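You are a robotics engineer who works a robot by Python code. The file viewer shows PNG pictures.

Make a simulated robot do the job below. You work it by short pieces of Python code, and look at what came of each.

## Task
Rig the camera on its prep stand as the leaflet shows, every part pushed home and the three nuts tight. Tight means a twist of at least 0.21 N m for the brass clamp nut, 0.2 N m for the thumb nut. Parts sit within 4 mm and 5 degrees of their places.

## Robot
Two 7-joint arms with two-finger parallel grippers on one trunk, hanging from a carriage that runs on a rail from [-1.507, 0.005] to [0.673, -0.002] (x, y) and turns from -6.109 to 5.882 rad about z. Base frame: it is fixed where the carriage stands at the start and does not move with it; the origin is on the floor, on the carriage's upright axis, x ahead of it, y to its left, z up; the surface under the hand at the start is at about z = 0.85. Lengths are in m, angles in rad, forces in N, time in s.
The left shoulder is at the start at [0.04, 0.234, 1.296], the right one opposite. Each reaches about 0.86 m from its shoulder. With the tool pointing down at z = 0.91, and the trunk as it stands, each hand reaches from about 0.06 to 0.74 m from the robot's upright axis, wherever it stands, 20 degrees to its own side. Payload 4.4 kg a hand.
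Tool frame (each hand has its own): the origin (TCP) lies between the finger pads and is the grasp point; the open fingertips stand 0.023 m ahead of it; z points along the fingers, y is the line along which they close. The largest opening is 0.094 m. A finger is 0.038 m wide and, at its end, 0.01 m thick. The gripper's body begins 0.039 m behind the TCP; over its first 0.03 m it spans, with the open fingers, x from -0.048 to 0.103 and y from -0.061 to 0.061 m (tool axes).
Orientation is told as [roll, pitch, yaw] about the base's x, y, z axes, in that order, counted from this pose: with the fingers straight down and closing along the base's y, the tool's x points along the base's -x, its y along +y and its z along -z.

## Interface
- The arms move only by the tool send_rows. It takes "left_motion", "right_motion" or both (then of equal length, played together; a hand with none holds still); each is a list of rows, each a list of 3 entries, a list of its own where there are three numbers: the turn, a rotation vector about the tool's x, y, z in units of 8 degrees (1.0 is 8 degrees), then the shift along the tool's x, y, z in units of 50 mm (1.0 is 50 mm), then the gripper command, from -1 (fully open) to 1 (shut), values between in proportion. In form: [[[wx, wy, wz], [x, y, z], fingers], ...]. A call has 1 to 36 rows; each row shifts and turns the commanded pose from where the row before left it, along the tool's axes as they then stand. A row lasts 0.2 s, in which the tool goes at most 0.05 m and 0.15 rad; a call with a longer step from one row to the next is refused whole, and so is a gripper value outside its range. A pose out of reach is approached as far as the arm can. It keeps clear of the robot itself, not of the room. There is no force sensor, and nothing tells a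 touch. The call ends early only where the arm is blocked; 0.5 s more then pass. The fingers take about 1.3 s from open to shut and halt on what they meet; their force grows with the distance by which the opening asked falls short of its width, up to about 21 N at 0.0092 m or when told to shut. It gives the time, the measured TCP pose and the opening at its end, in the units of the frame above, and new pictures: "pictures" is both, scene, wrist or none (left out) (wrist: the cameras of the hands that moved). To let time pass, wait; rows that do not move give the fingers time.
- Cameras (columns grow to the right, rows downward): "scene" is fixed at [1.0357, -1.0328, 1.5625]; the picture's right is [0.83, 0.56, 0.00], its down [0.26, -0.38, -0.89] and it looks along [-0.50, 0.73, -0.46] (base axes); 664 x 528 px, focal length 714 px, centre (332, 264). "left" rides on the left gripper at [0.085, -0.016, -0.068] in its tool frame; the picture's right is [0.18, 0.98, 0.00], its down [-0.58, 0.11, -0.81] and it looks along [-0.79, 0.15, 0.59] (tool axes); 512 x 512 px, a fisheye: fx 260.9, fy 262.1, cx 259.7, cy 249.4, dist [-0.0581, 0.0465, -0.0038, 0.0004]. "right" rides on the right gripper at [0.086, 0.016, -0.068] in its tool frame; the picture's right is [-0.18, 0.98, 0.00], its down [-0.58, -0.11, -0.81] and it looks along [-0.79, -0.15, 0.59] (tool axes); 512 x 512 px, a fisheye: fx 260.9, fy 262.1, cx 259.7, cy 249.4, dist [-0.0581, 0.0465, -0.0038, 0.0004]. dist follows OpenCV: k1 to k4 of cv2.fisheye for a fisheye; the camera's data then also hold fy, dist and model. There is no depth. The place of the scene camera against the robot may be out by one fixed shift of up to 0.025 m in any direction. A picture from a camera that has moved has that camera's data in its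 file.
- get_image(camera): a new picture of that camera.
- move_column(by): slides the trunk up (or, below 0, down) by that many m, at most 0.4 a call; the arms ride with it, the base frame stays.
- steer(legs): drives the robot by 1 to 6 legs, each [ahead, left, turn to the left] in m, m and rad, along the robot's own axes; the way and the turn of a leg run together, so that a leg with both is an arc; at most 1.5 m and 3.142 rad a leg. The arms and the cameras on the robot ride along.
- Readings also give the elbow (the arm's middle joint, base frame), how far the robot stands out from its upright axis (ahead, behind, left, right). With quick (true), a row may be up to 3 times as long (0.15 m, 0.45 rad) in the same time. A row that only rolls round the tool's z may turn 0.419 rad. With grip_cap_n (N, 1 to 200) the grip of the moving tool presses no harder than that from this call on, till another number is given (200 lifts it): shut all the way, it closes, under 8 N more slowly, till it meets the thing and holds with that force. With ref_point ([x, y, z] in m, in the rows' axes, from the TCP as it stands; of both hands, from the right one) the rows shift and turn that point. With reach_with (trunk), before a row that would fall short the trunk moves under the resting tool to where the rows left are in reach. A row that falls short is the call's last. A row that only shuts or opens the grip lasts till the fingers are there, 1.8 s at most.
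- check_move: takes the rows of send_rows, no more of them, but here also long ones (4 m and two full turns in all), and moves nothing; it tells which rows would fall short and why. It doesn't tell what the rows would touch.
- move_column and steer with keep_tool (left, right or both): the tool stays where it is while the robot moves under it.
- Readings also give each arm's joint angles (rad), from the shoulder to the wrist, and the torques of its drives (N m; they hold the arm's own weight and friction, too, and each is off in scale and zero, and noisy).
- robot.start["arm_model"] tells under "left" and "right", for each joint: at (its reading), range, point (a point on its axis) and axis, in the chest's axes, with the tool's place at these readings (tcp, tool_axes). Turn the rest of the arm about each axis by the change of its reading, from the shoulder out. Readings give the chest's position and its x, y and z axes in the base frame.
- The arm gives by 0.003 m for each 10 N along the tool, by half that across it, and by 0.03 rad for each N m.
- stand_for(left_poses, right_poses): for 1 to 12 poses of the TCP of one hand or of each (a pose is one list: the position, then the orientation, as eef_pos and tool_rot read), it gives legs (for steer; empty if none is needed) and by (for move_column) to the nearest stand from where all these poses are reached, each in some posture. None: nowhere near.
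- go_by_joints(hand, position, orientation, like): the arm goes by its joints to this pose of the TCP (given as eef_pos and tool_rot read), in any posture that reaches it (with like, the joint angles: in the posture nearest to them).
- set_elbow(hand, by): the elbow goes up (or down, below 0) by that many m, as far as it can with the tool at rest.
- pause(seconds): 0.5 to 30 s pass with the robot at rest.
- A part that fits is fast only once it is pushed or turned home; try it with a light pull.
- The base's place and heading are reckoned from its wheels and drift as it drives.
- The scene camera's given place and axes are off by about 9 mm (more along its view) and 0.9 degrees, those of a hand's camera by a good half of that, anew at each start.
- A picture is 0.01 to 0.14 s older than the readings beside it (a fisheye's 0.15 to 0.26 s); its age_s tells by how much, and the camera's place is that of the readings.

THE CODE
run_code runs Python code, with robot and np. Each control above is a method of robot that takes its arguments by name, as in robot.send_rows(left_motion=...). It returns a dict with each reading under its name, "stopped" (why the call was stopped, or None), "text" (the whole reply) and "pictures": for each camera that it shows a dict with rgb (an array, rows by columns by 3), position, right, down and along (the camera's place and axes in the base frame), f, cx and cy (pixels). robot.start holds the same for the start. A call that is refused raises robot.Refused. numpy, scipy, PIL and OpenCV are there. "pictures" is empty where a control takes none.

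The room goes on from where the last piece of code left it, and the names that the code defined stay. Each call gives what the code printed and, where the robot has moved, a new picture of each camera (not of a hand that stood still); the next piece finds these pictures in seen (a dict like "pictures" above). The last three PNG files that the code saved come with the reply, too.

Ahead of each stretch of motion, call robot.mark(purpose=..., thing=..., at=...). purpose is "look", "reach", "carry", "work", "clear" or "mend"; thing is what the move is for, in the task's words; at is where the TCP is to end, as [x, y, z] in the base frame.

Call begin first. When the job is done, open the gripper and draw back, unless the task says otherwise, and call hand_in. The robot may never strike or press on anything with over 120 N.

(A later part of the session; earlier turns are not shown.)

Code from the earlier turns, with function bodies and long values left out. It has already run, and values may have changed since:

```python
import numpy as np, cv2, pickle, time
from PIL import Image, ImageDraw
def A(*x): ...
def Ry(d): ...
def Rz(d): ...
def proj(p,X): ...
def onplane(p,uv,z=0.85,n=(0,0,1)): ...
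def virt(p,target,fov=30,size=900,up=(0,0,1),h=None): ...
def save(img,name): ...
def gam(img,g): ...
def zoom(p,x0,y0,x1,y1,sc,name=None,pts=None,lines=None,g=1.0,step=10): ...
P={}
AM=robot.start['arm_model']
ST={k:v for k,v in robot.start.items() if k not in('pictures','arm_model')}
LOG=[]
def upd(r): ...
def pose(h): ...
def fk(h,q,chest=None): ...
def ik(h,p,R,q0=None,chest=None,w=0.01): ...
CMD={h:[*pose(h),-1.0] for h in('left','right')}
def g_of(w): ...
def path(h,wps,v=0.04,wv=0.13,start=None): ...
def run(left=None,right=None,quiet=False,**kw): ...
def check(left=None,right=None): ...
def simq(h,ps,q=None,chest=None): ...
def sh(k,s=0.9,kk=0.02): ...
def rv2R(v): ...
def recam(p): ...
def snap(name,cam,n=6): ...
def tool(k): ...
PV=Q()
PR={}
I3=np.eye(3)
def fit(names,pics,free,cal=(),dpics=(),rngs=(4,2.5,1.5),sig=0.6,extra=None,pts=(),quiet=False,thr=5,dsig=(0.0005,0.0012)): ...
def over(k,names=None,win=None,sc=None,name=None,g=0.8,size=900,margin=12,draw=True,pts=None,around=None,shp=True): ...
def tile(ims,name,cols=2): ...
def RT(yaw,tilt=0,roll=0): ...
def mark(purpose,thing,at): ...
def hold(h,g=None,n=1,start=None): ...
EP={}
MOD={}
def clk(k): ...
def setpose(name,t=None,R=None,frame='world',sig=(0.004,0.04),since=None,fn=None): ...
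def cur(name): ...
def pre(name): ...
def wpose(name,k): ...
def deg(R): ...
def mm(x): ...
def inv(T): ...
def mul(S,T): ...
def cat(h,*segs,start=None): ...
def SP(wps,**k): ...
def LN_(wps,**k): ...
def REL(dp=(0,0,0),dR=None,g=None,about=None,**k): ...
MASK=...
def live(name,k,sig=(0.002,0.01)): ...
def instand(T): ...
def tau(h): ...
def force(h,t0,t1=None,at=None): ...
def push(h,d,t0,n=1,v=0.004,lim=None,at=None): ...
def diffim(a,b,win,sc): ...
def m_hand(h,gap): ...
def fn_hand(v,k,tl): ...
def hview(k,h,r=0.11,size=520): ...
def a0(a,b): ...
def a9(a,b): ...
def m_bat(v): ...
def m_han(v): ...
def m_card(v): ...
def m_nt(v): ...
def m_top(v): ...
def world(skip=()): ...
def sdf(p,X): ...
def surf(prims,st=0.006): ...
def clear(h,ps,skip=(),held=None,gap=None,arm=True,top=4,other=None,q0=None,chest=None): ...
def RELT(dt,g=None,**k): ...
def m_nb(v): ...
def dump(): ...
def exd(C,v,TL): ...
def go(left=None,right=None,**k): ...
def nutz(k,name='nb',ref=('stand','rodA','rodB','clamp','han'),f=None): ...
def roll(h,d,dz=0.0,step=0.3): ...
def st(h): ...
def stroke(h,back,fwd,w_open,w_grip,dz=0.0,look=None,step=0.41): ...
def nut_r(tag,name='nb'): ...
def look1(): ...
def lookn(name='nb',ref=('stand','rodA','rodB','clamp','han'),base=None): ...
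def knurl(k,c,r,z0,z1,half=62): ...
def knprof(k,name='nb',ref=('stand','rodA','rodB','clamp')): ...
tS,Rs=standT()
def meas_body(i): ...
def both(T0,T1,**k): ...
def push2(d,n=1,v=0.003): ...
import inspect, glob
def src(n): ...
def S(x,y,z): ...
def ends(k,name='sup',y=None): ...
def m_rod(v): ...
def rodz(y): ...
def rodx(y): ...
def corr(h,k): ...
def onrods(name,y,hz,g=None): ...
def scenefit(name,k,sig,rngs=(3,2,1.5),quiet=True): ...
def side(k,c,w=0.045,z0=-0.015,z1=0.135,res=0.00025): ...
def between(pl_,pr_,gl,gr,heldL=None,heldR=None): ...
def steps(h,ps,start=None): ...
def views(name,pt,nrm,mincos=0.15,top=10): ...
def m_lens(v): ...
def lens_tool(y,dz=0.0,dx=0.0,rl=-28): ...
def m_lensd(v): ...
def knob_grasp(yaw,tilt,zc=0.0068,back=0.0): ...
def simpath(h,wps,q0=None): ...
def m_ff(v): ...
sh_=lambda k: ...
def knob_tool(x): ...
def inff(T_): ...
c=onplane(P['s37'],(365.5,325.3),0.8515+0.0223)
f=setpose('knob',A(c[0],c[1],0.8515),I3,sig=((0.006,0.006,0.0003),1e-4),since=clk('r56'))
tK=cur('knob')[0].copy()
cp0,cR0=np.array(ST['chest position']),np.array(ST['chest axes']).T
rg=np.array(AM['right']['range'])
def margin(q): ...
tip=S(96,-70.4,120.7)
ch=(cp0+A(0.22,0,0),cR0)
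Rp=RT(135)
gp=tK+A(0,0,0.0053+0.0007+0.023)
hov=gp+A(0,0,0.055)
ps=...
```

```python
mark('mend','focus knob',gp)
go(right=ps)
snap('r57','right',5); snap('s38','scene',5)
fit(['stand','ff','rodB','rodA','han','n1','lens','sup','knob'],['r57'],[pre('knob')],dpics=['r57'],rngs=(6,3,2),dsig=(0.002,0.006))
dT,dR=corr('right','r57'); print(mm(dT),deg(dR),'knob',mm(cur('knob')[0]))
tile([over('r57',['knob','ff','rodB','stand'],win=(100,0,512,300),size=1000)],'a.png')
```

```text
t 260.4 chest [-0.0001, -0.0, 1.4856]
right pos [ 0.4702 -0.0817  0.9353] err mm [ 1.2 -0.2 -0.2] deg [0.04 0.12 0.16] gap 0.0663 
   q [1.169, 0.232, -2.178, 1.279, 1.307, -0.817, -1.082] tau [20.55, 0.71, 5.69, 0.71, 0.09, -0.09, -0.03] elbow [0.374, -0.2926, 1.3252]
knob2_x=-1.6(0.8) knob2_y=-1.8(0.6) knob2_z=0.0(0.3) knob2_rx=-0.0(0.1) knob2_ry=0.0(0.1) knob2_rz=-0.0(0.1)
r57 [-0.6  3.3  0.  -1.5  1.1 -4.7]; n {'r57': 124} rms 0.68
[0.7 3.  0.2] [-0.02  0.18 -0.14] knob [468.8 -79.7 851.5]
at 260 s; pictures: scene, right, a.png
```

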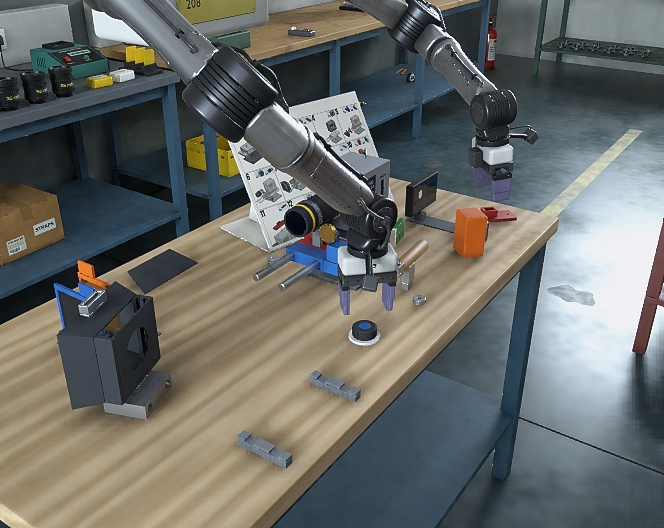

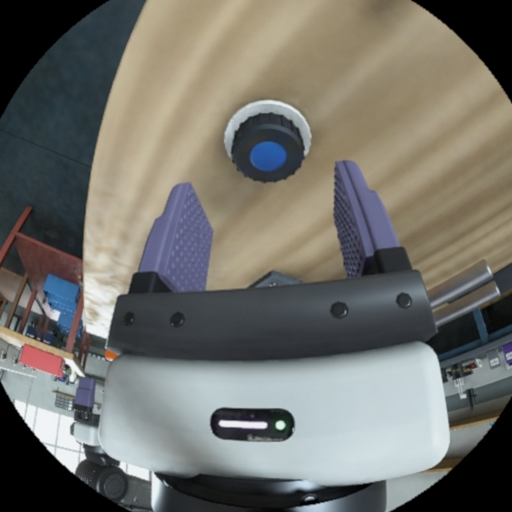

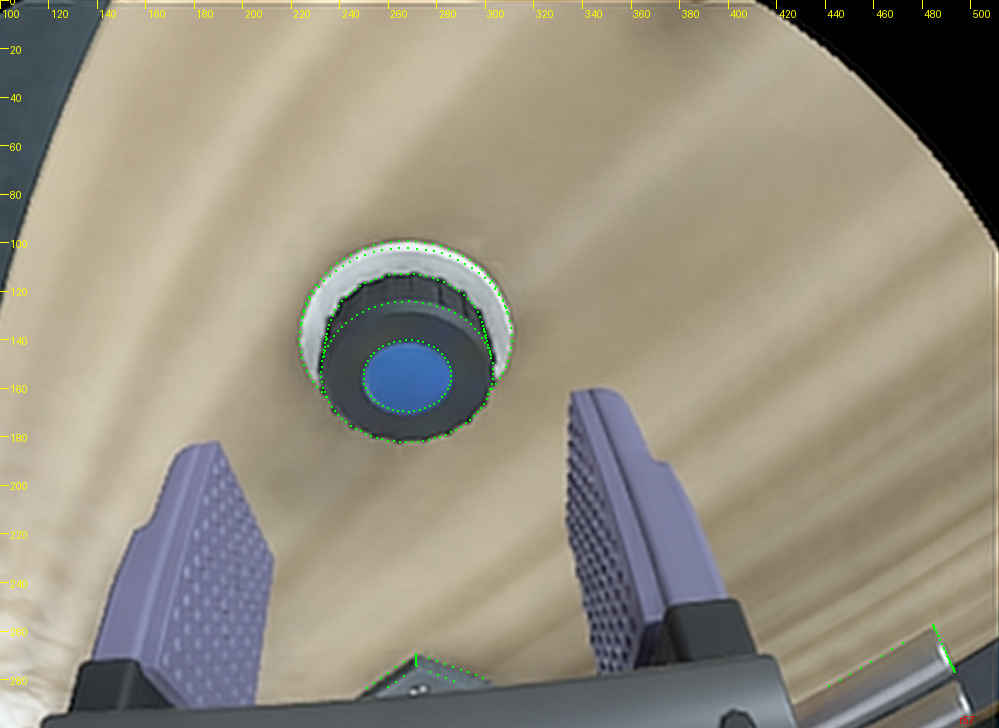

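```python
g2=cur('knob')[0]+A(0,0,0.0284)-dT
r=run(right=cat('right',LN_([(g2+A(0,0,0.012),Rp,None,0.025),(g2,Rp,g_of(0.052),0.007)])),quiet=True)
run(right=hold('right',1.0)); snap('r58','right',3)
fit(['knob'],['r58'],[],dpics=['r58'],rngs=(5,3,2),dsig=(0.002,0.003),quiet=True)
f=setpose('knob',*mul(inv(tool('r58')),cur('knob')),frame='right',sig=(0.002,0.01),since=clk('r58'))
fit(['knob'],['r58'],[f],rngs=(3,2),quiet=True); print(mm(cur('knob')[0]),cur('knob')[1][:,2])
go(right=cat('right',REL((0,0,0.015),v=0.015),REL((0.012,0.01,0.065),v=0.033)),quiet=True); print(ST['right_finger_gap'])
snap('r59','right',3); fit(['knob'],['r59'],[f],rngs=(3,2),quiet=True); print(mm(cur('knob')[0]),cur('knob')[1][:,2])
tile([over(k,['knob'],size=600,margin=40) for k in('r58','r59')],'a.png')
```

```text
t 262.9 chest [-0.0002, 0.0001, 1.4856]
right pos [ 0.4672 -0.0817  0.8788] err mm [-0.9  1.1 -0.9] deg [-0.    0.24  0.16] gap 0.0428 
   q [1.037, 0.168, -2.157, 1.056, 1.333, -0.761, -1.206] tau [19.55, -0.25, 5.09, 0.35, 0.02, 0.0, 0.01] elbow [0.3529, -0.2709, 1.2807]
[-0.1 -0.2 28.1] [-0.0121  0.003  -0.9999]
0.0428
[-0.1 -0.2 28. ] [-0.0143  0.0011 -0.9999]
at 264 s; pictures: scene, right, a.png
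```

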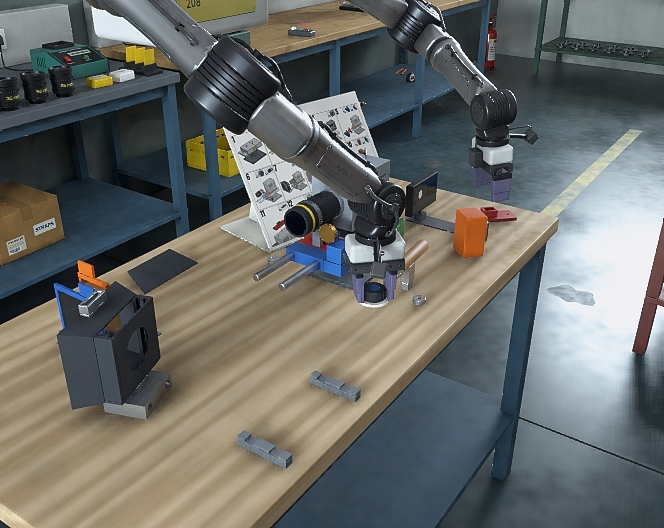

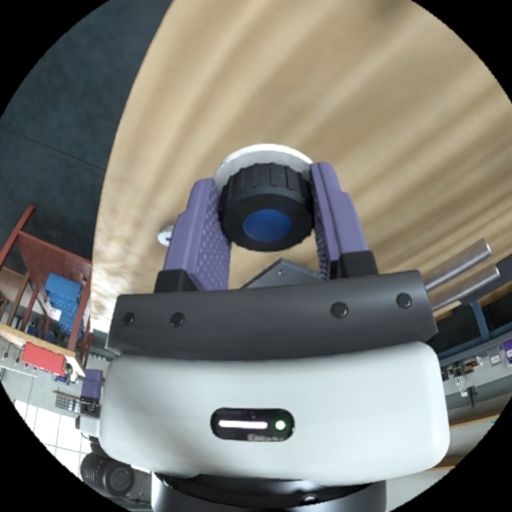

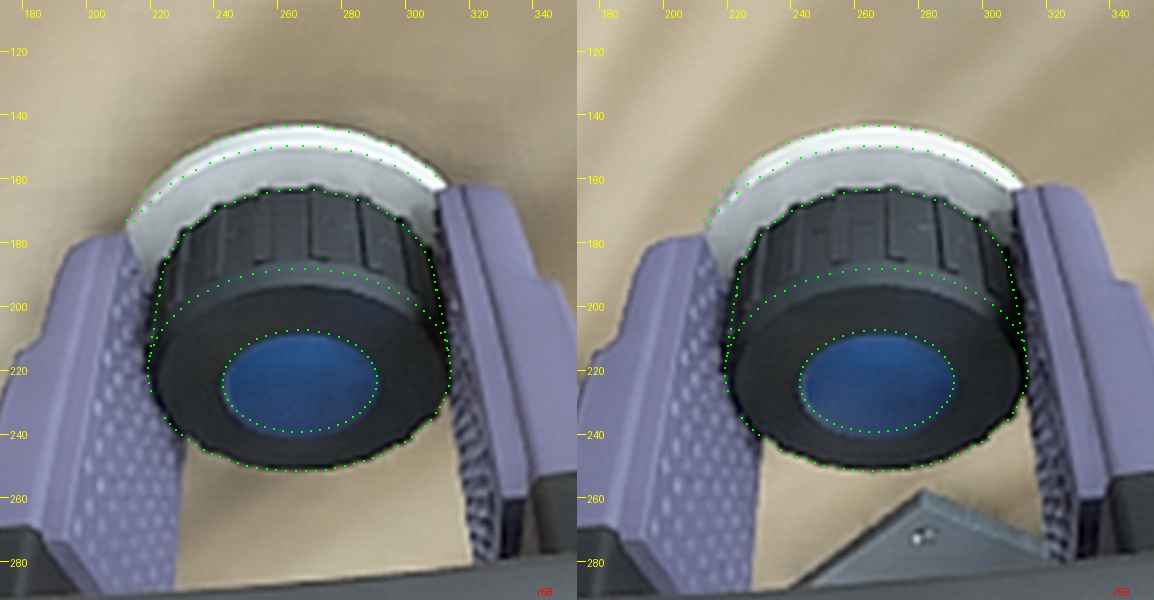

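```python
e_=EP['knob'][-1]; PV[e_['pre']+'rx']=PV[e_['pre']+'ry']=0; PR[e_['pre']+'rx']=PR[e_['pre']+'ry']=(0,0.003); fit(['knob'],['r59'],[f],rngs=(3,2),quiet=True); print(mm(cur('knob')[0]),cur('knob')[1][:,2])
mark('carry','focus knob',tip+A(0.017,0,0))
before={h:pose(h) for h in CMD}; cb=np.array(ST['chest position'])
r=robot.steer(legs=[[0.22,0,0]],keep_tool='right'); upd(r); print(r['text'][:900])
dch=np.array(ST['chest position'])-cb; print('chest moved',mm(dch),deg(np.array(ST['chest axes']).T@cR0.T))
for h in CMD: print(h,mm(pose(h)[0]-before[h][0]),deg(pose(h)[1]@before[h][1].T))
```

```text
[-0.4 -0.1 28.3] [-0.0048  0.0016 -1.    ]
clock: 269.2
left_eef_pos: [0.7234, 0.3689, 1.014]
left_tool_rot: [-0.001, 0.086, -2.293]
left_finger_gap: 0.0794
left_joint angles: [0.737, 0.864, -1.199, 1.454, 0.99, -1.22, -1.686]
left_joint torques: [16.19, 8.89, 10.37, 1.96, -0.14, 0.16, -0.01]
left_elbow: [0.4473, 0.5001, 1.3004]
right_eef_pos: [0.4799, -0.0738, 0.96]
right_tool_rot: [0.001, -0.002, 2.357]
right_finger_gap: 0.0428
right_joint angles: [1.091, 0.319, -2.265, 1.913, 0.744, -1.052, -0.361]
right_joint torques: [14.59, 0.87, 5.24, 3.99, -0.02, -0.08, 0.06]
right_elbow: [0.5712, -0.3293, 1.3029]
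trunk travel left (down, up): [-0.625, 0.145]
robot x, y, heading: [0.2193, -0.0043, -0.003]
stands out: [0.567, 0.094, 0.578, 0.404]
chest position: [0.2198, -0.0007, 1.4885]
chest axes: [[1.0, -0.0008, -0.0001], [0.0008, 1.0, 0.0], [0.0001, 0.0, 1.0]]
chest moved [220.8  -1.    0.7] [ 0.01  0.01 -0.04]
left [219.3  -1.   -0.2] [0. 0. 0.]
right [-1.1 -1.2 -0.8] [-0.08  0.08 -0.11]
at 269 s; pictures: scene, left
```

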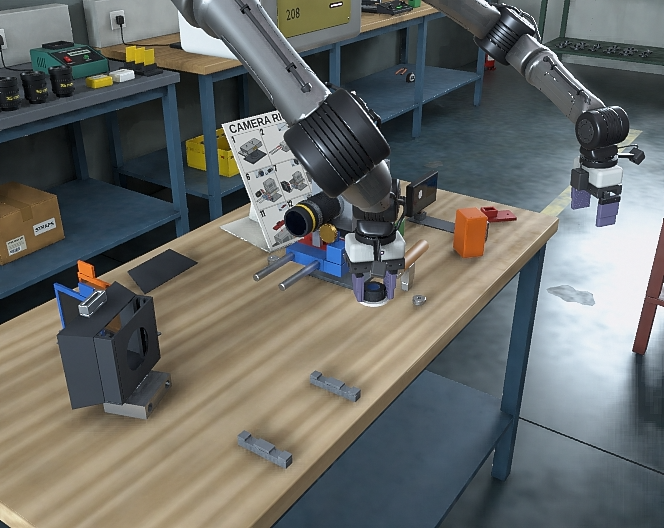

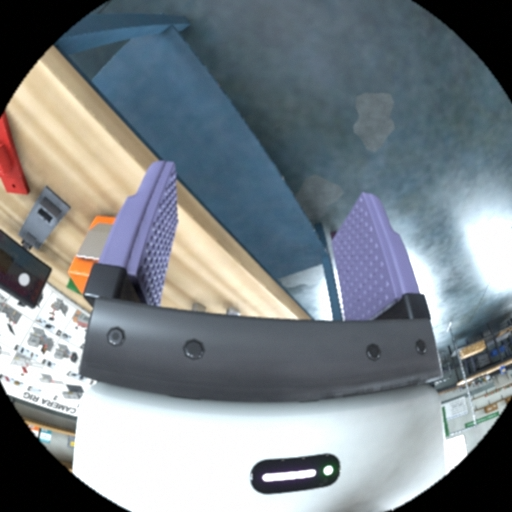

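```python
CMD['left'][0]=CMD['left'][0]+A(0.2197,-0.001,0)
snap('r60','right',4); snap('s39','scene',4)
for k in('r59','r60'):
    fit(['stand','ff','rodB','rodA','han','n1','lens','sup'],[k],[],dpics=[k],rngs=(6,3,2),dsig=(0.003,0.006)); print(mm(tool(k)[0]))
print('scene knob',mm(scenefit('knob','s39',((0.003,0.003,0.001),0.002))[0]),mm(wpose('knob','r60')[0]))
print(mm(CMD['right'][0]),mm(pose('right')[0]))
def knob_tool(x,fy=125):
    tf,Rf=cur('ff'); t,R=cur('knob'); w=Rf[:,0]; Rt=Rs@Ry(90)@RT(fy); Rt=rv2R(np.cross(Rt@R[:,2],w))@Rt
    return tf+Rf@A(x/1000,0,PV.g_sz)-Rt@t,Rt
tg,Rg=knob_tool(107)
ps=cat('right',SP([(A(0.475,-0.04,0.98),Ry(50)@RT(130),None),(tg+A(0.012,-0.002,0.001),Ry(86)@RT(125),None),(tg,Rg,None)],v=0.03,wv=0.135,rad=0.03))
clear('right',ps,held='knob',gap=0.043,top=5); print(len(ps),steps('right',ps)); qs=simq('right',ps); print(np.round([q for q,e in qs][::3],2),min(margin(q) for q,e in qs))
r=check(right=ps)
```

```text
r59 [ 1.1 -0.3 -0.5  1.7  2.7 -0.6]; n {'r59': 37} rms 0.44
[482.  -72.5 961.3]

r60 [-0.3  2.2 -0.3 -3.2 -2.  -5.8]; n {'r60': 58} rms 0.49
[479.1 -71.  960.2]
scene knob [479.3 -71.9 931.6] [478.9 -70.7 931.9]
[480.1 -72.8 959.7] [479.9 -73.8 960. ]
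right [('ff/held', 12.7, 11), ('ff/hand', 24.4, 11), ('han/hand', 32.7, 11), ('han/held', 56.8, 10), ('table/hand', 59.5, 11)] ik 0.0 [ 0.73  0.06 -1.92  0.89  2.33 -1.84 -1.38]
12 [0.135 0.014]
[[ 1.11  0.31 -2.24  1.87  0.95 -1.   -0.49]
 [ 1.07  0.3  -2.11  1.68  1.53 -1.05 -0.92]
 [ 0.96  0.25 -1.99  1.42  1.94 -1.31 -1.2 ]
 [ 0.83  0.14 -1.94  1.11  2.2  -1.62 -1.34]] 0.17
every row is in reach
at 269 s; pictures: scene
```

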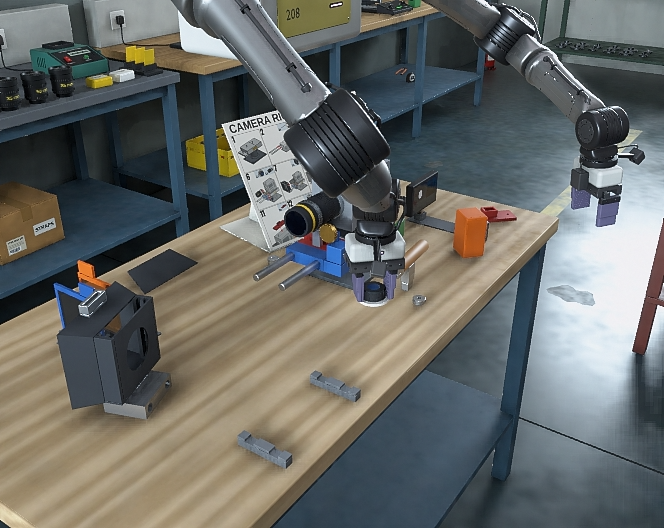

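```python
mark('carry','focus knob',tg)
go(right=ps)
snap('r61','right',5); snap('s40','scene',6)
fit(['knob'],['r61'],[pre('knob')],rngs=(3,2))
fit(['stand','body','clamp','nb','rodA','rodB','sup','ff','lens'],['r61'],[],dpics=['r61'],rngs=(6,3,2),dsig=(0.003,0.006))
print('hand',inff(wpose('knob','r61')),'cmd',inff(mul(tuple(CMD['right'][:2]),cur('knob'))))
print('scene',inff(scenefit('knob','s40',((0.001,0.002,0.002),0.004))))
tile([over('r61',['knob','ff','stand','body','lens','sup','rodB'],win=(80,40,440,300),size=860),over('s40',['knob','ff'],around=(S(95,-70,120),0.06),size=600)],'a.png')
```

```text
t 272.2 chest [0.2201, -0.0007, 1.488]
right pos [ 0.4396 -0.0231  0.972 ] err mm [-0.4 -1.8  0.6] deg [ 0.19 -0.03 -0.12] gap 0.0428 
   q [0.74, 0.059, -1.944, 0.906, 2.347, -1.824, -1.388] tau [14.85, -2.56, 4.06, 2.6, 0.65, -0.74, 0.09] elbow [0.5049, -0.2286, 1.201]
knob3_x=0.2(0.2) knob3_y=-0.0(0.1) knob3_z=-0.0(0.3) knob3_rx=-0.0(3.0) knob3_ry=-0.0(3.0) knob3_rz=0.0(10.0)
n {'r61': 64} rms 0.66

r61 [ -3.6   1.8   1.2  -3.4   1.  -14.3]; n {'r61': 271} rms 0.71
hand (array([103.4,   1. ,   1.9]), array([ 1.   , -0.017, -0.001])) cmd (array([107. ,  -0.2,  -0. ]), array([ 1.   , -0.001, -0.   ]))
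scene (array([104.8,   2.7,  -0.7]), array([ 1.   , -0.016, -0.002]))
at 272 s; pictures: scene, right, a.png
```

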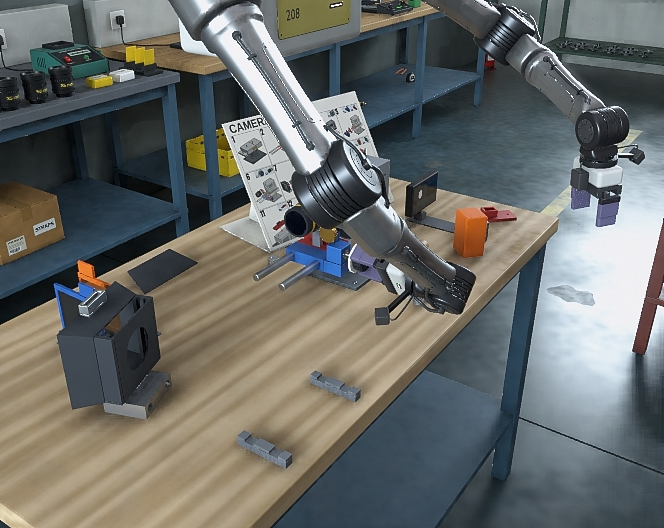

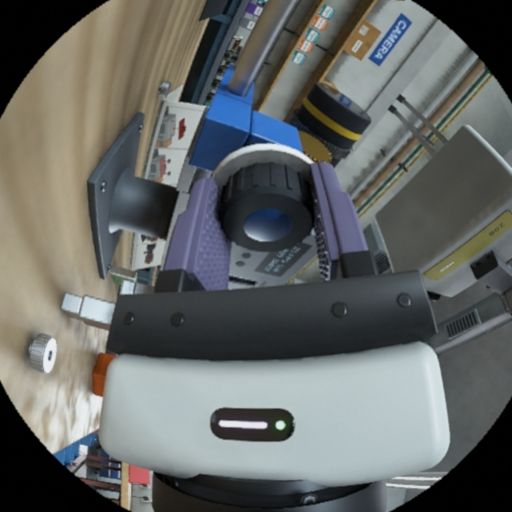

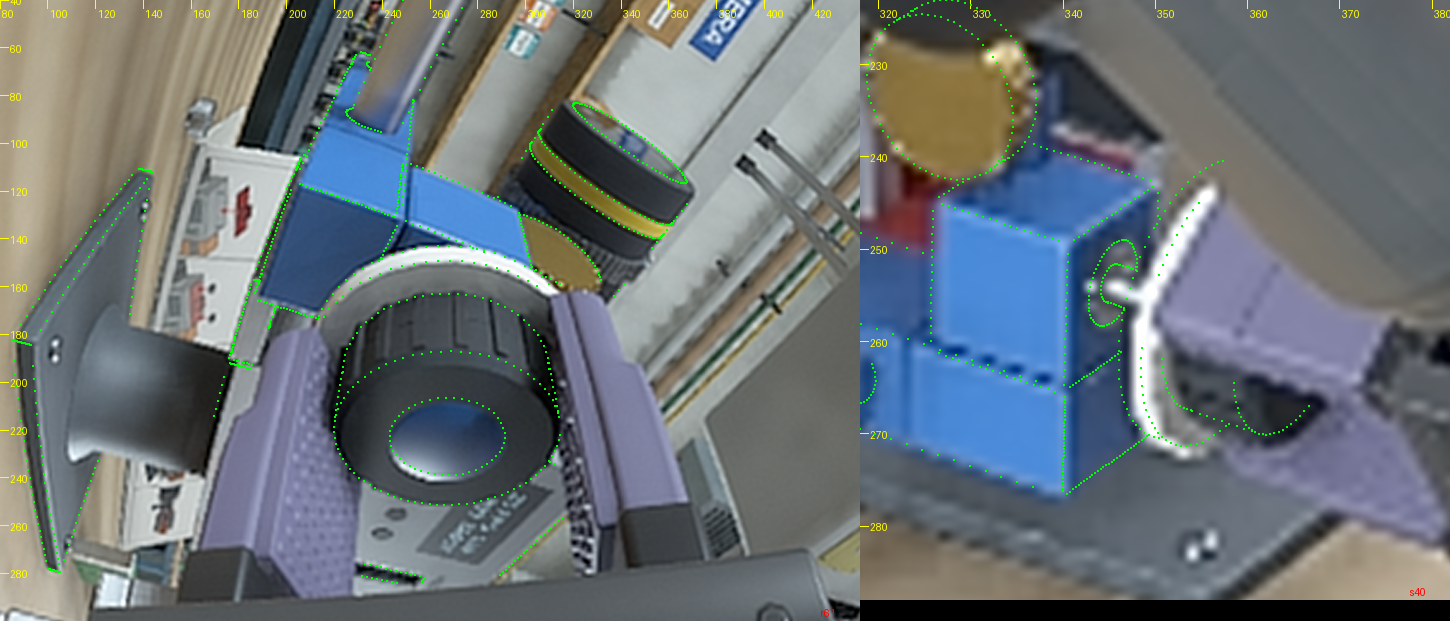

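```python
for names,ds in((['ff'],(0.004,0.002)),(['ff'],(0.004,0.008)),(['stand','body','lens'],(0.004,0.008)),(['ff','rodB','stand','body','lens'],(0.004,0.004))):
    P['r61']['d']=A(-0.003,0.001,0,0,0,-0.004); recam(P['r61'])
    fit(names,['r61'],[],dpics=['r61'],rngs=(5,3,2,1.5),dsig=ds); print('   hand',inff(wpose('knob','r61')))
P['r61']['d']=A(-0.003,0.001,0,0,0,-0.004); recam(P['r61']); fit(['ff'],['r61'],[],dpics=['r61'],rngs=(5,3,2,1.5),dsig=(0.004,0.004),quiet=True); print('   hand',inff(wpose('knob','r61')))
tile([over('r61',['ff','knob'],win=(170,70,350,200),size=1300)],'a.png')
```

```text
r61 [-3.   1.8  0.2 -0.4  0.7 -0.8]; n {'r61': 88} rms 0.6
   hand (array([104. ,   0.7,   0.9]), array([ 1.   , -0.003, -0.001]))

r61 [ -2.5   1.1  -0.2  -2.7   8.5 -13.4]; n {'r61': 92} rms 0.52
   hand (array([104.5,   0.4,   0.7]), array([ 1.   , -0.016, -0.009]))

r61 [-2.8  2.6  1.7 -1.5 -3.6 -9.3]; n {'r61': 151} rms 0.54
   hand (array([104.2,   1.7,   2.3]), array([ 1.   , -0.011,  0.003]))

r61 [ -3.5   1.9   0.9  -3.5   3.1 -12.3]; n {'r61': 251} rms 0.63
   hand (array([103.5,   1. ,   1.7]), array([ 1.   , -0.014, -0.004]))
   hand (array([104. ,   0.7,   0.9]), array([ 1.   , -0.008, -0.006]))
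at 272 s; pictures: a.png
```

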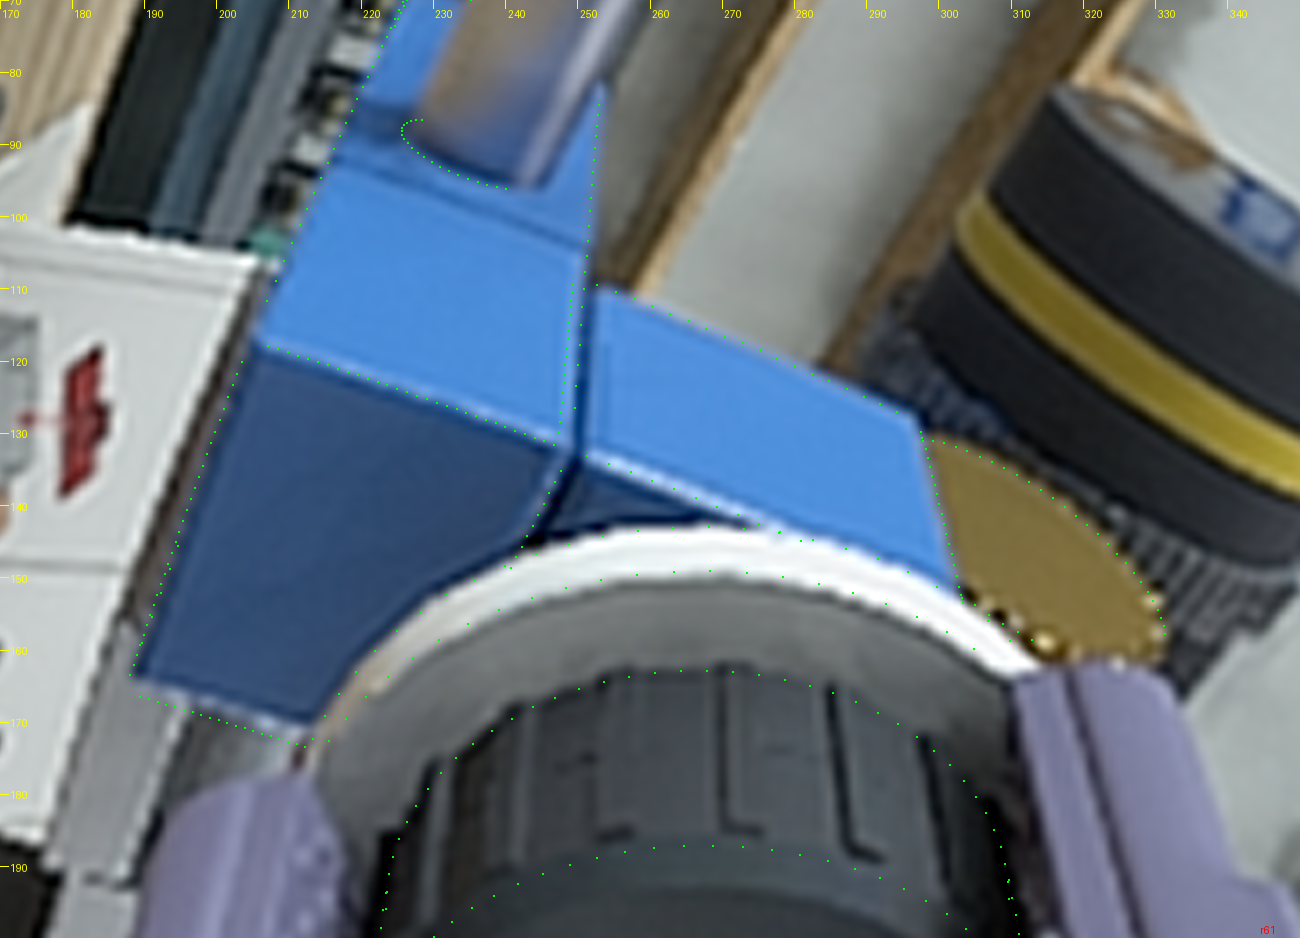

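```python
ax=cur('ff')[1][:,0]; ko=wpose('knob','r61')[0]
mark('work','focus knob',CMD['right'][0]-ax*0.02)
run(right=cat('right',REL(-ax*0.006+A(0,-0.0007,-0.0007),Rz(0.3),about=ko,v=0.007)),quiet=True); t0=tau('right'); st('right')
push('right',-ax*0.004,t0,n=4,v=0.004,lim=7)
```

```text
z [434.2 -23.  972. ] err [ 0.2 -1.1  1.2] [ 0.36  0.06 -0.01] F [0. 0. 0.] q7 -1.382 tau7 0.05 gap 0.0428 t 272.7
pos [430.2 -24.5 970. ] err [ 0.2 -2.6 -0.9] [0.36 0.06 0.11] F [-0.2 -0.1 -0.3] gap 0.0428
pos [425.6 -23.8 971.8] err [-0.4 -1.8  0.9] [0.36 0.06 0.11] F [ 1.1  0.2 -0.3] gap 0.0428
pos [421.1 -22.2 971. ] err [-0.9 -0.2  0. ] [ 0.3  -0.17  0.05] F [ 0.7 -0.6 -0.1] gap 0.0428
pos [417.  -22.4 970.5] err [-1.  -0.4 -0.6] [0.36 0.02 0.19] F [1.3 0.3 0.1] gap 0.0428
at 275 s; pictures: scene, right
```

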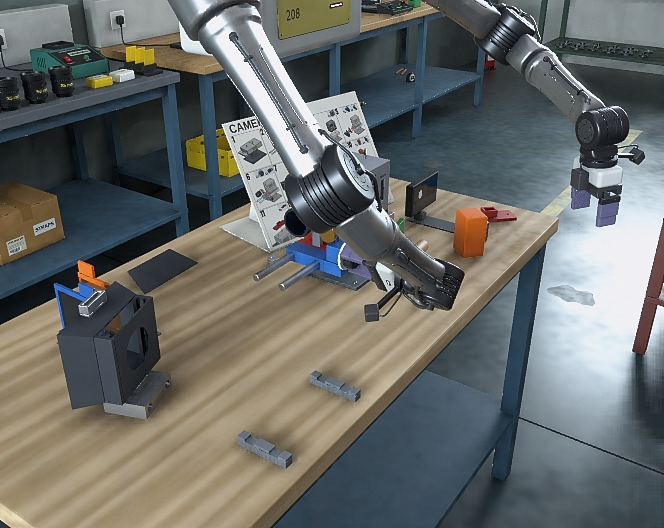

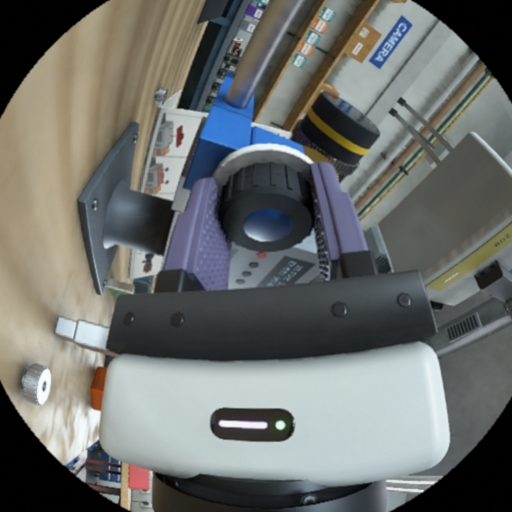

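```python
push('right',-ax*0.0025,t0,n=4,v=0.004,lim=15)
run(right=hold('right'),quiet=True)
snap('r62','right',4); snap('s41','scene',5)
fit(['knob'],['r62'],[pre('knob')],rngs=(3,2),quiet=True)
f=live('ff','r62',sig=(0.001,0.01))
fit(['stand','body','rodB','ff','lens'],['r62'],[f],dpics=['r62'],rngs=(6,3,2),dsig=(0.003,0.006))
print('hand',inff(wpose('knob','r62')),mm(instand(cur('ff'))[0]),deg(instand(cur('ff'))[1]))
tile([over('r62',['ff','knob'],win=(170,70,350,200),size=800),over('s41',['knob','ff'],around=(S(95,-70,120),0.06),size=600,draw=False)],'a.png')
```

```text
pos [416.6 -23.9 971.9] err [ 1.1 -1.8  0.8] [ 0.13 -0.45 -0.09] F [ 4.8  0.8 -2.1] gap 0.0428
pos [416.5 -24.  972. ] err [ 3.5 -1.9  0.9] [ 0.13 -0.45 -0.09] F [ 8.5  0.2 -1.3] gap 0.0428
pos [416.4 -24.2 972.2] err [ 5.9 -2.1  1. ] [ 0.24 -0.59 -0.18] F [11.7  0.6 -0.7] gap 0.0428
pos [416.1 -23.9 971. ] err [ 8.1 -1.8 -0.2] [ 0.24 -0.73 -0.17] F [14.9 -0.6 -1.3] gap 0.0428
ff3_x=-0.6(0.6) ff3_y=0.5(0.3) ff3_z=0.1(0.2) ff3_rx=-1.4(3.5) ff3_ry=-30.2(2.9) ff3_rz=2.6(3.7)
r62 [ -1.6   2.3   2.9  -5.5 -10.8  -6.3]; n {'r62': 222} rms 0.65
hand (array([83.5,  0.4,  0.3]), array([ 1.   , -0.009, -0.007])) [ -0.3 -71.4  80.6] [-0.39 -0.8   0.95]
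at 277 s; pictures: scene, a.png
```

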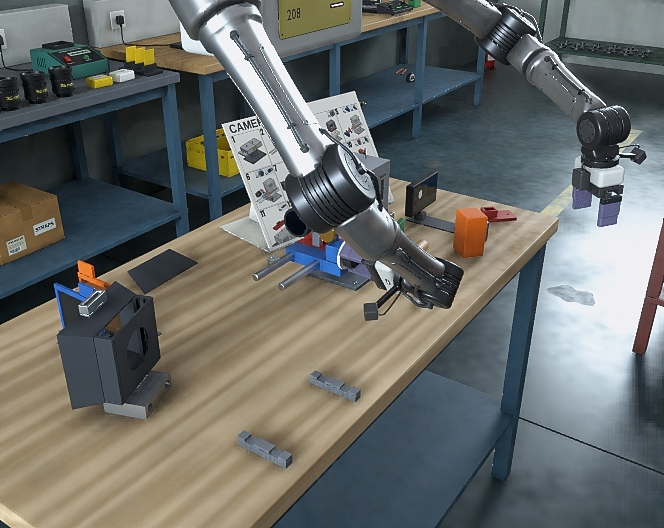

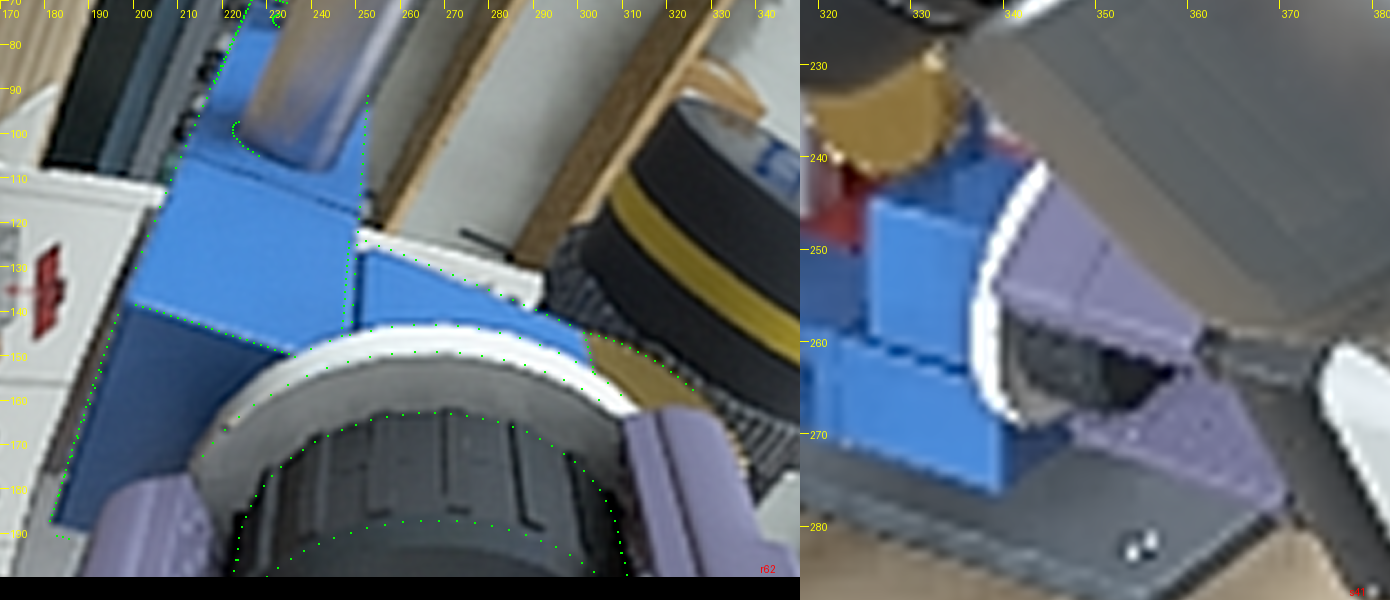

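```python
run(right=cat('right',REL(ax*0.009,v=0.01)),quiet=True); st('right')
run(right=cat('right',REL(ax*0.006,v=0.006)),quiet=True); st('right')
run(right=hold('right'),quiet=True); snap('r63','right',4)
fit(['knob'],['r63'],[pre('knob')],rngs=(3,2),quiet=True)
f=live('ff','r63',sig=(0.001,0.02))
fit(['stand','body','rodB','ff','lens'],['r63'],[f],dpics=['r63'],rngs=(6,3,2),dsig=(0.003,0.006),quiet=True)
print('hand',inff(wpose('knob','r63')),mm(instand(cur('ff'))[0]),deg(instand(cur('ff'))[1]))
```

```text
z [417.  -23.5 971.9] err [ 0.  -1.5  0.8] [ 0.3  -0.26 -0.07] F [ 2.1  1.  -2.4] q7 -1.354 tau7 0.02 gap 0.0428 t 277.6
z [416.2 -22.9 972.7] err [-6.8 -0.9  1.7] [0.25 0.2  0.2 ] F [-6.  -1.4  1. ] q7 -1.361 tau7 -0.01 gap 0.0428 t 278.1
hand (array([83.7,  0.3,  0.2]), array([ 1.   , -0.005, -0.011])) [ -0.2 -71.7  80.9] [-0.54 -0.14  1.19]
at 278 s; pictures: scene, left
```

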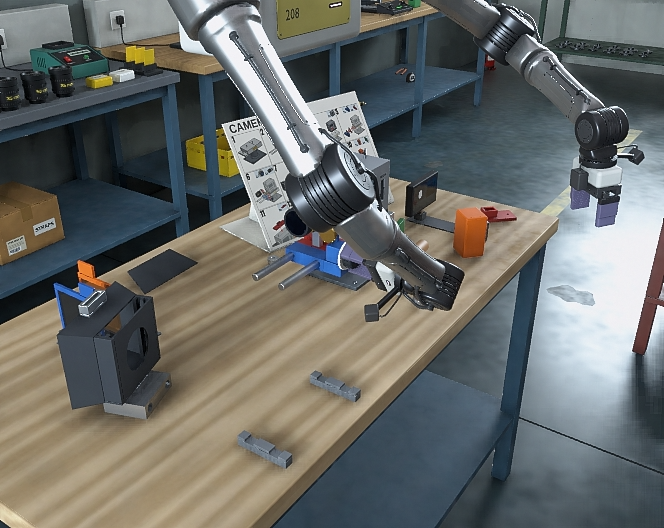

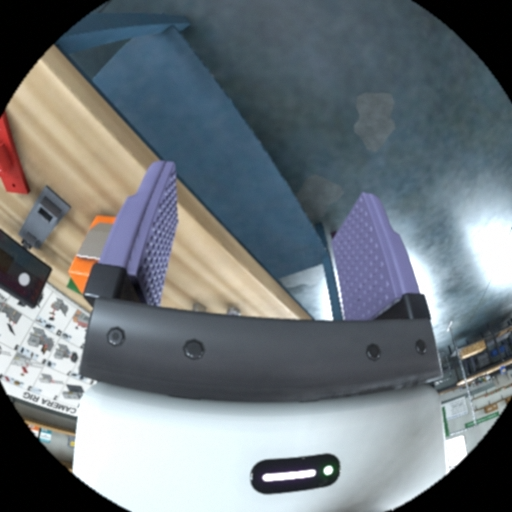

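```python
Tm=(A(0.24,-0.46,0.8515),I3)
km=views(Tm,(0,0,0.10),(0,0,1),mincos=-1,top=30)
ks=[k for k in km][:12]
tile([over(k,['sup'],around=(Tm[0]+A(0,0,0.09),0.14),size=380,draw=False,g=0.55) for k in ks],'a.png',4)
save(zoom(P['s32'],30,245,200,430,6,g=0.6),'b.png')
```

```text
[(1.62, 's0', 0.54), (1.62, 's1', 0.54), (1.62, 's10', 0.54), (1.62, 's11', 0.54), (1.62, 's12', 0.54), (1.62, 's13', 0.54), (1.62, 's14', 0.54), (1.62, 's15', 0.54), (1.62, 's16', 0.54), (1.62, 's17', 0.54), (1.62, 's18', 0.54), (1.62, 's19', 0.54), (1.62, 's20', 0.54), (1.62, 's21', 0.54), (1.62, 's22', 0.54), (1.62, 's23', 0.54), (1.62, 's24', 0.54), (1.62, 's25', 0.54), (1.62, 's26', 0.54), (1.62, 's27', 0.54), (1.62, 's28', 0.54), (1.62, 's29', 0.54), (1.62, 's3', 0.54), (1.62, 's30', 0.54), (1.62, 's31', 0.54), (1.62, 's32', 0.54), (1.62, 's33', 0.54), (1.62, 's34', 0.54), (1.62, 's35', 0.54), (1.62, 's36', 0.54)]
at 278 s; pictures: a.png, b.png
```

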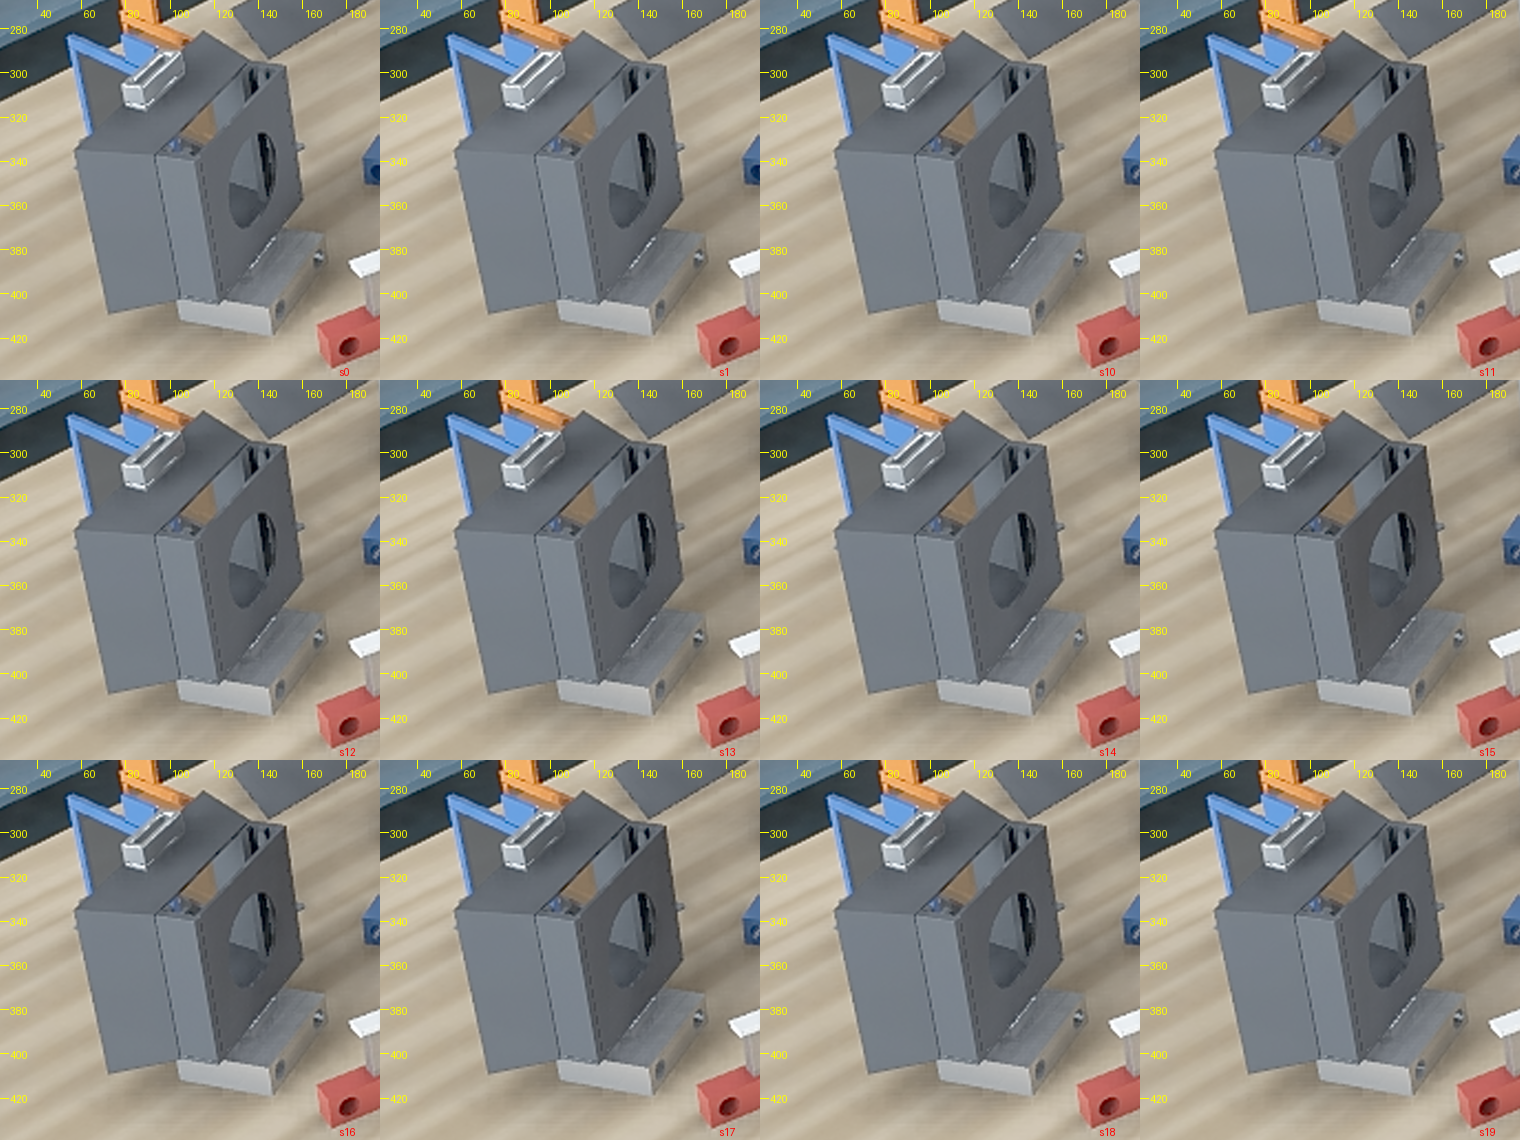

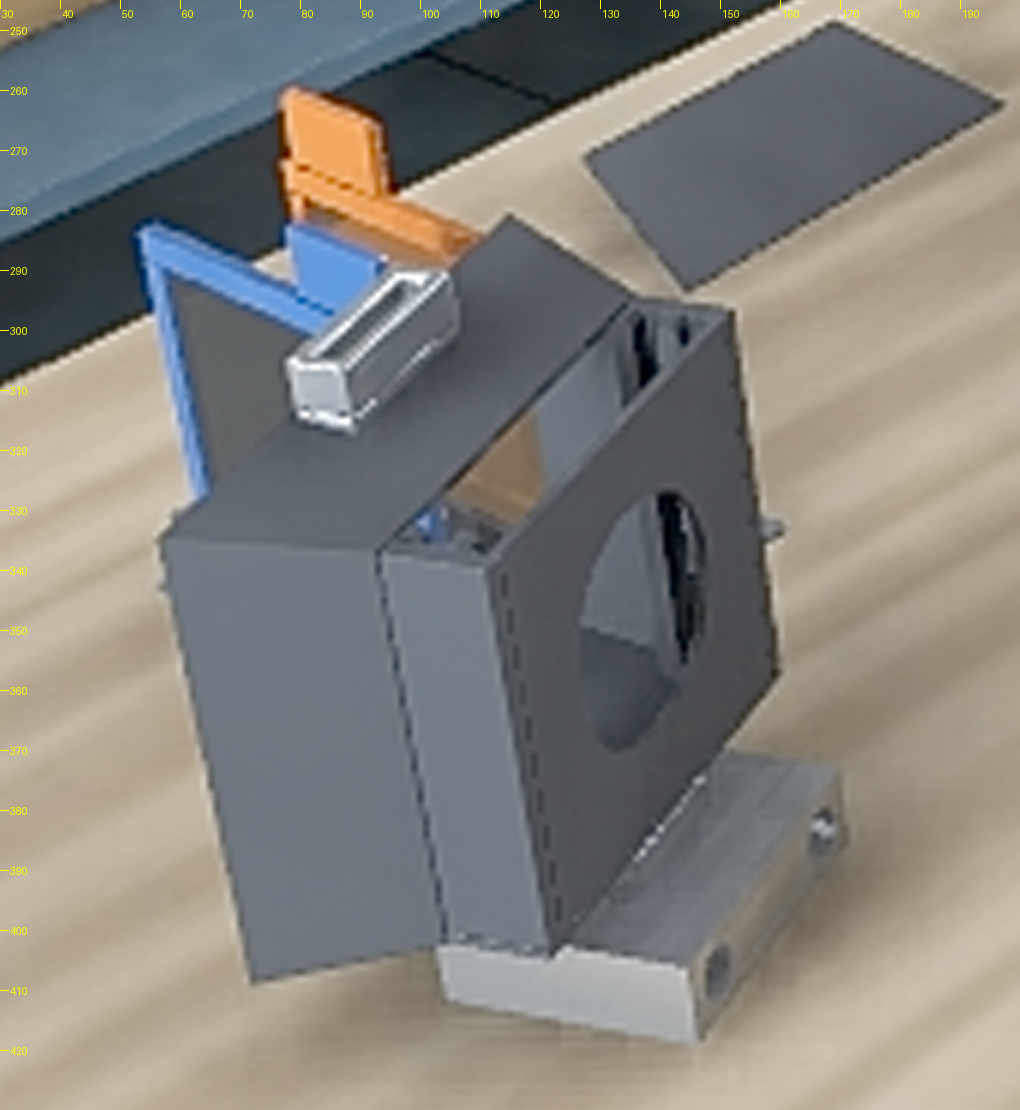

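```python
def hviews(pts,top=12,since=0):
    out=[]
    for k,p in P.items():
        if p['cam']=='scene' or clk(k)<since: continue
        X=np.asarray(pts,float); v=X-p['position']; d=np.linalg.norm(v,axis=1); uv=proj(p,X)
        ok=(v@p['along']>0.1*d)&(uv[:,0]>3)&(uv[:,0]<508)&(uv[:,1]>3)&(uv[:,1]<np.interp(uv[:,0],*MASK[p['cam']]))&(np.hypot(uv[:,0]-p['cx'],uv[:,1]-p['cy'])<282)
        if ok.mean()>0.15: out.append((round(float(d.mean()/ok.mean()**0.7),2),k,round(float(d.mean()),2),round(float(ok.mean()),2)))
    out=sorted(out)[:top]; print(out); return [o[1] for o in out]
G=np.array([[x,y,z] for x in(0.18,0.24,0.3) for y in(-0.53,-0.46,-0.39) for z in(0.86,0.94,1.02)])
ks=hviews(G,24)
def vv(k,c,r=0.14,size=380,g=0.6):
    p=sh(k) if P[k]['cam']!='scene' else P[k]; d=np.linalg.norm(c-p['position']); v=virt(p,c,fov=2*np.degrees(np.arctan(r/d)),size=size)
    im=Image.fromarray(gam(v['rgb'].astype(float),g).astype(np.uint8)); ImageDraw.Draw(im).text((4,4),k,fill=(255,0,0)); return np.array(im)
tile([vv(k,A(0.23,-0.46,0.93)) for k in ks[:12]],'a.png',4)
```

```text
[(0.41, 'r33', 0.27, 0.56), (0.5, 'r34', 0.25, 0.37), (0.5, 'r35', 0.25, 0.37), (0.68, 'l2', 0.68, 1.0), (0.68, 'r0', 0.36, 0.41), (0.7, 'l6', 0.53, 0.67), (0.71, 'l7', 0.53, 0.67), (0.73, 'l5', 0.55, 0.67), (0.74, 'l42', 0.56, 0.67), (0.75, 'l41', 0.56, 0.67), (0.75, 'r1', 0.49, 0.56), (0.76, 'l8', 0.55, 0.63), (0.78, 'lb0', 0.78, 1.0), (0.78, 'lb1', 0.78, 1.0), (0.84, 'lb2', 0.78, 0.89), (0.84, 'lb3', 0.78, 0.89), (0.84, 'lb4', 0.78, 0.89), (0.84, 'lb5', 0.78, 0.89), (0.96, 'l25', 0.55, 0.44), (1.04, 't0', 0.56, 0.41), (1.29, 't1', 0.55, 0.3), (1.76, 'r56', 0.54, 0.19)]
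at 278 s; pictures: a.png
```

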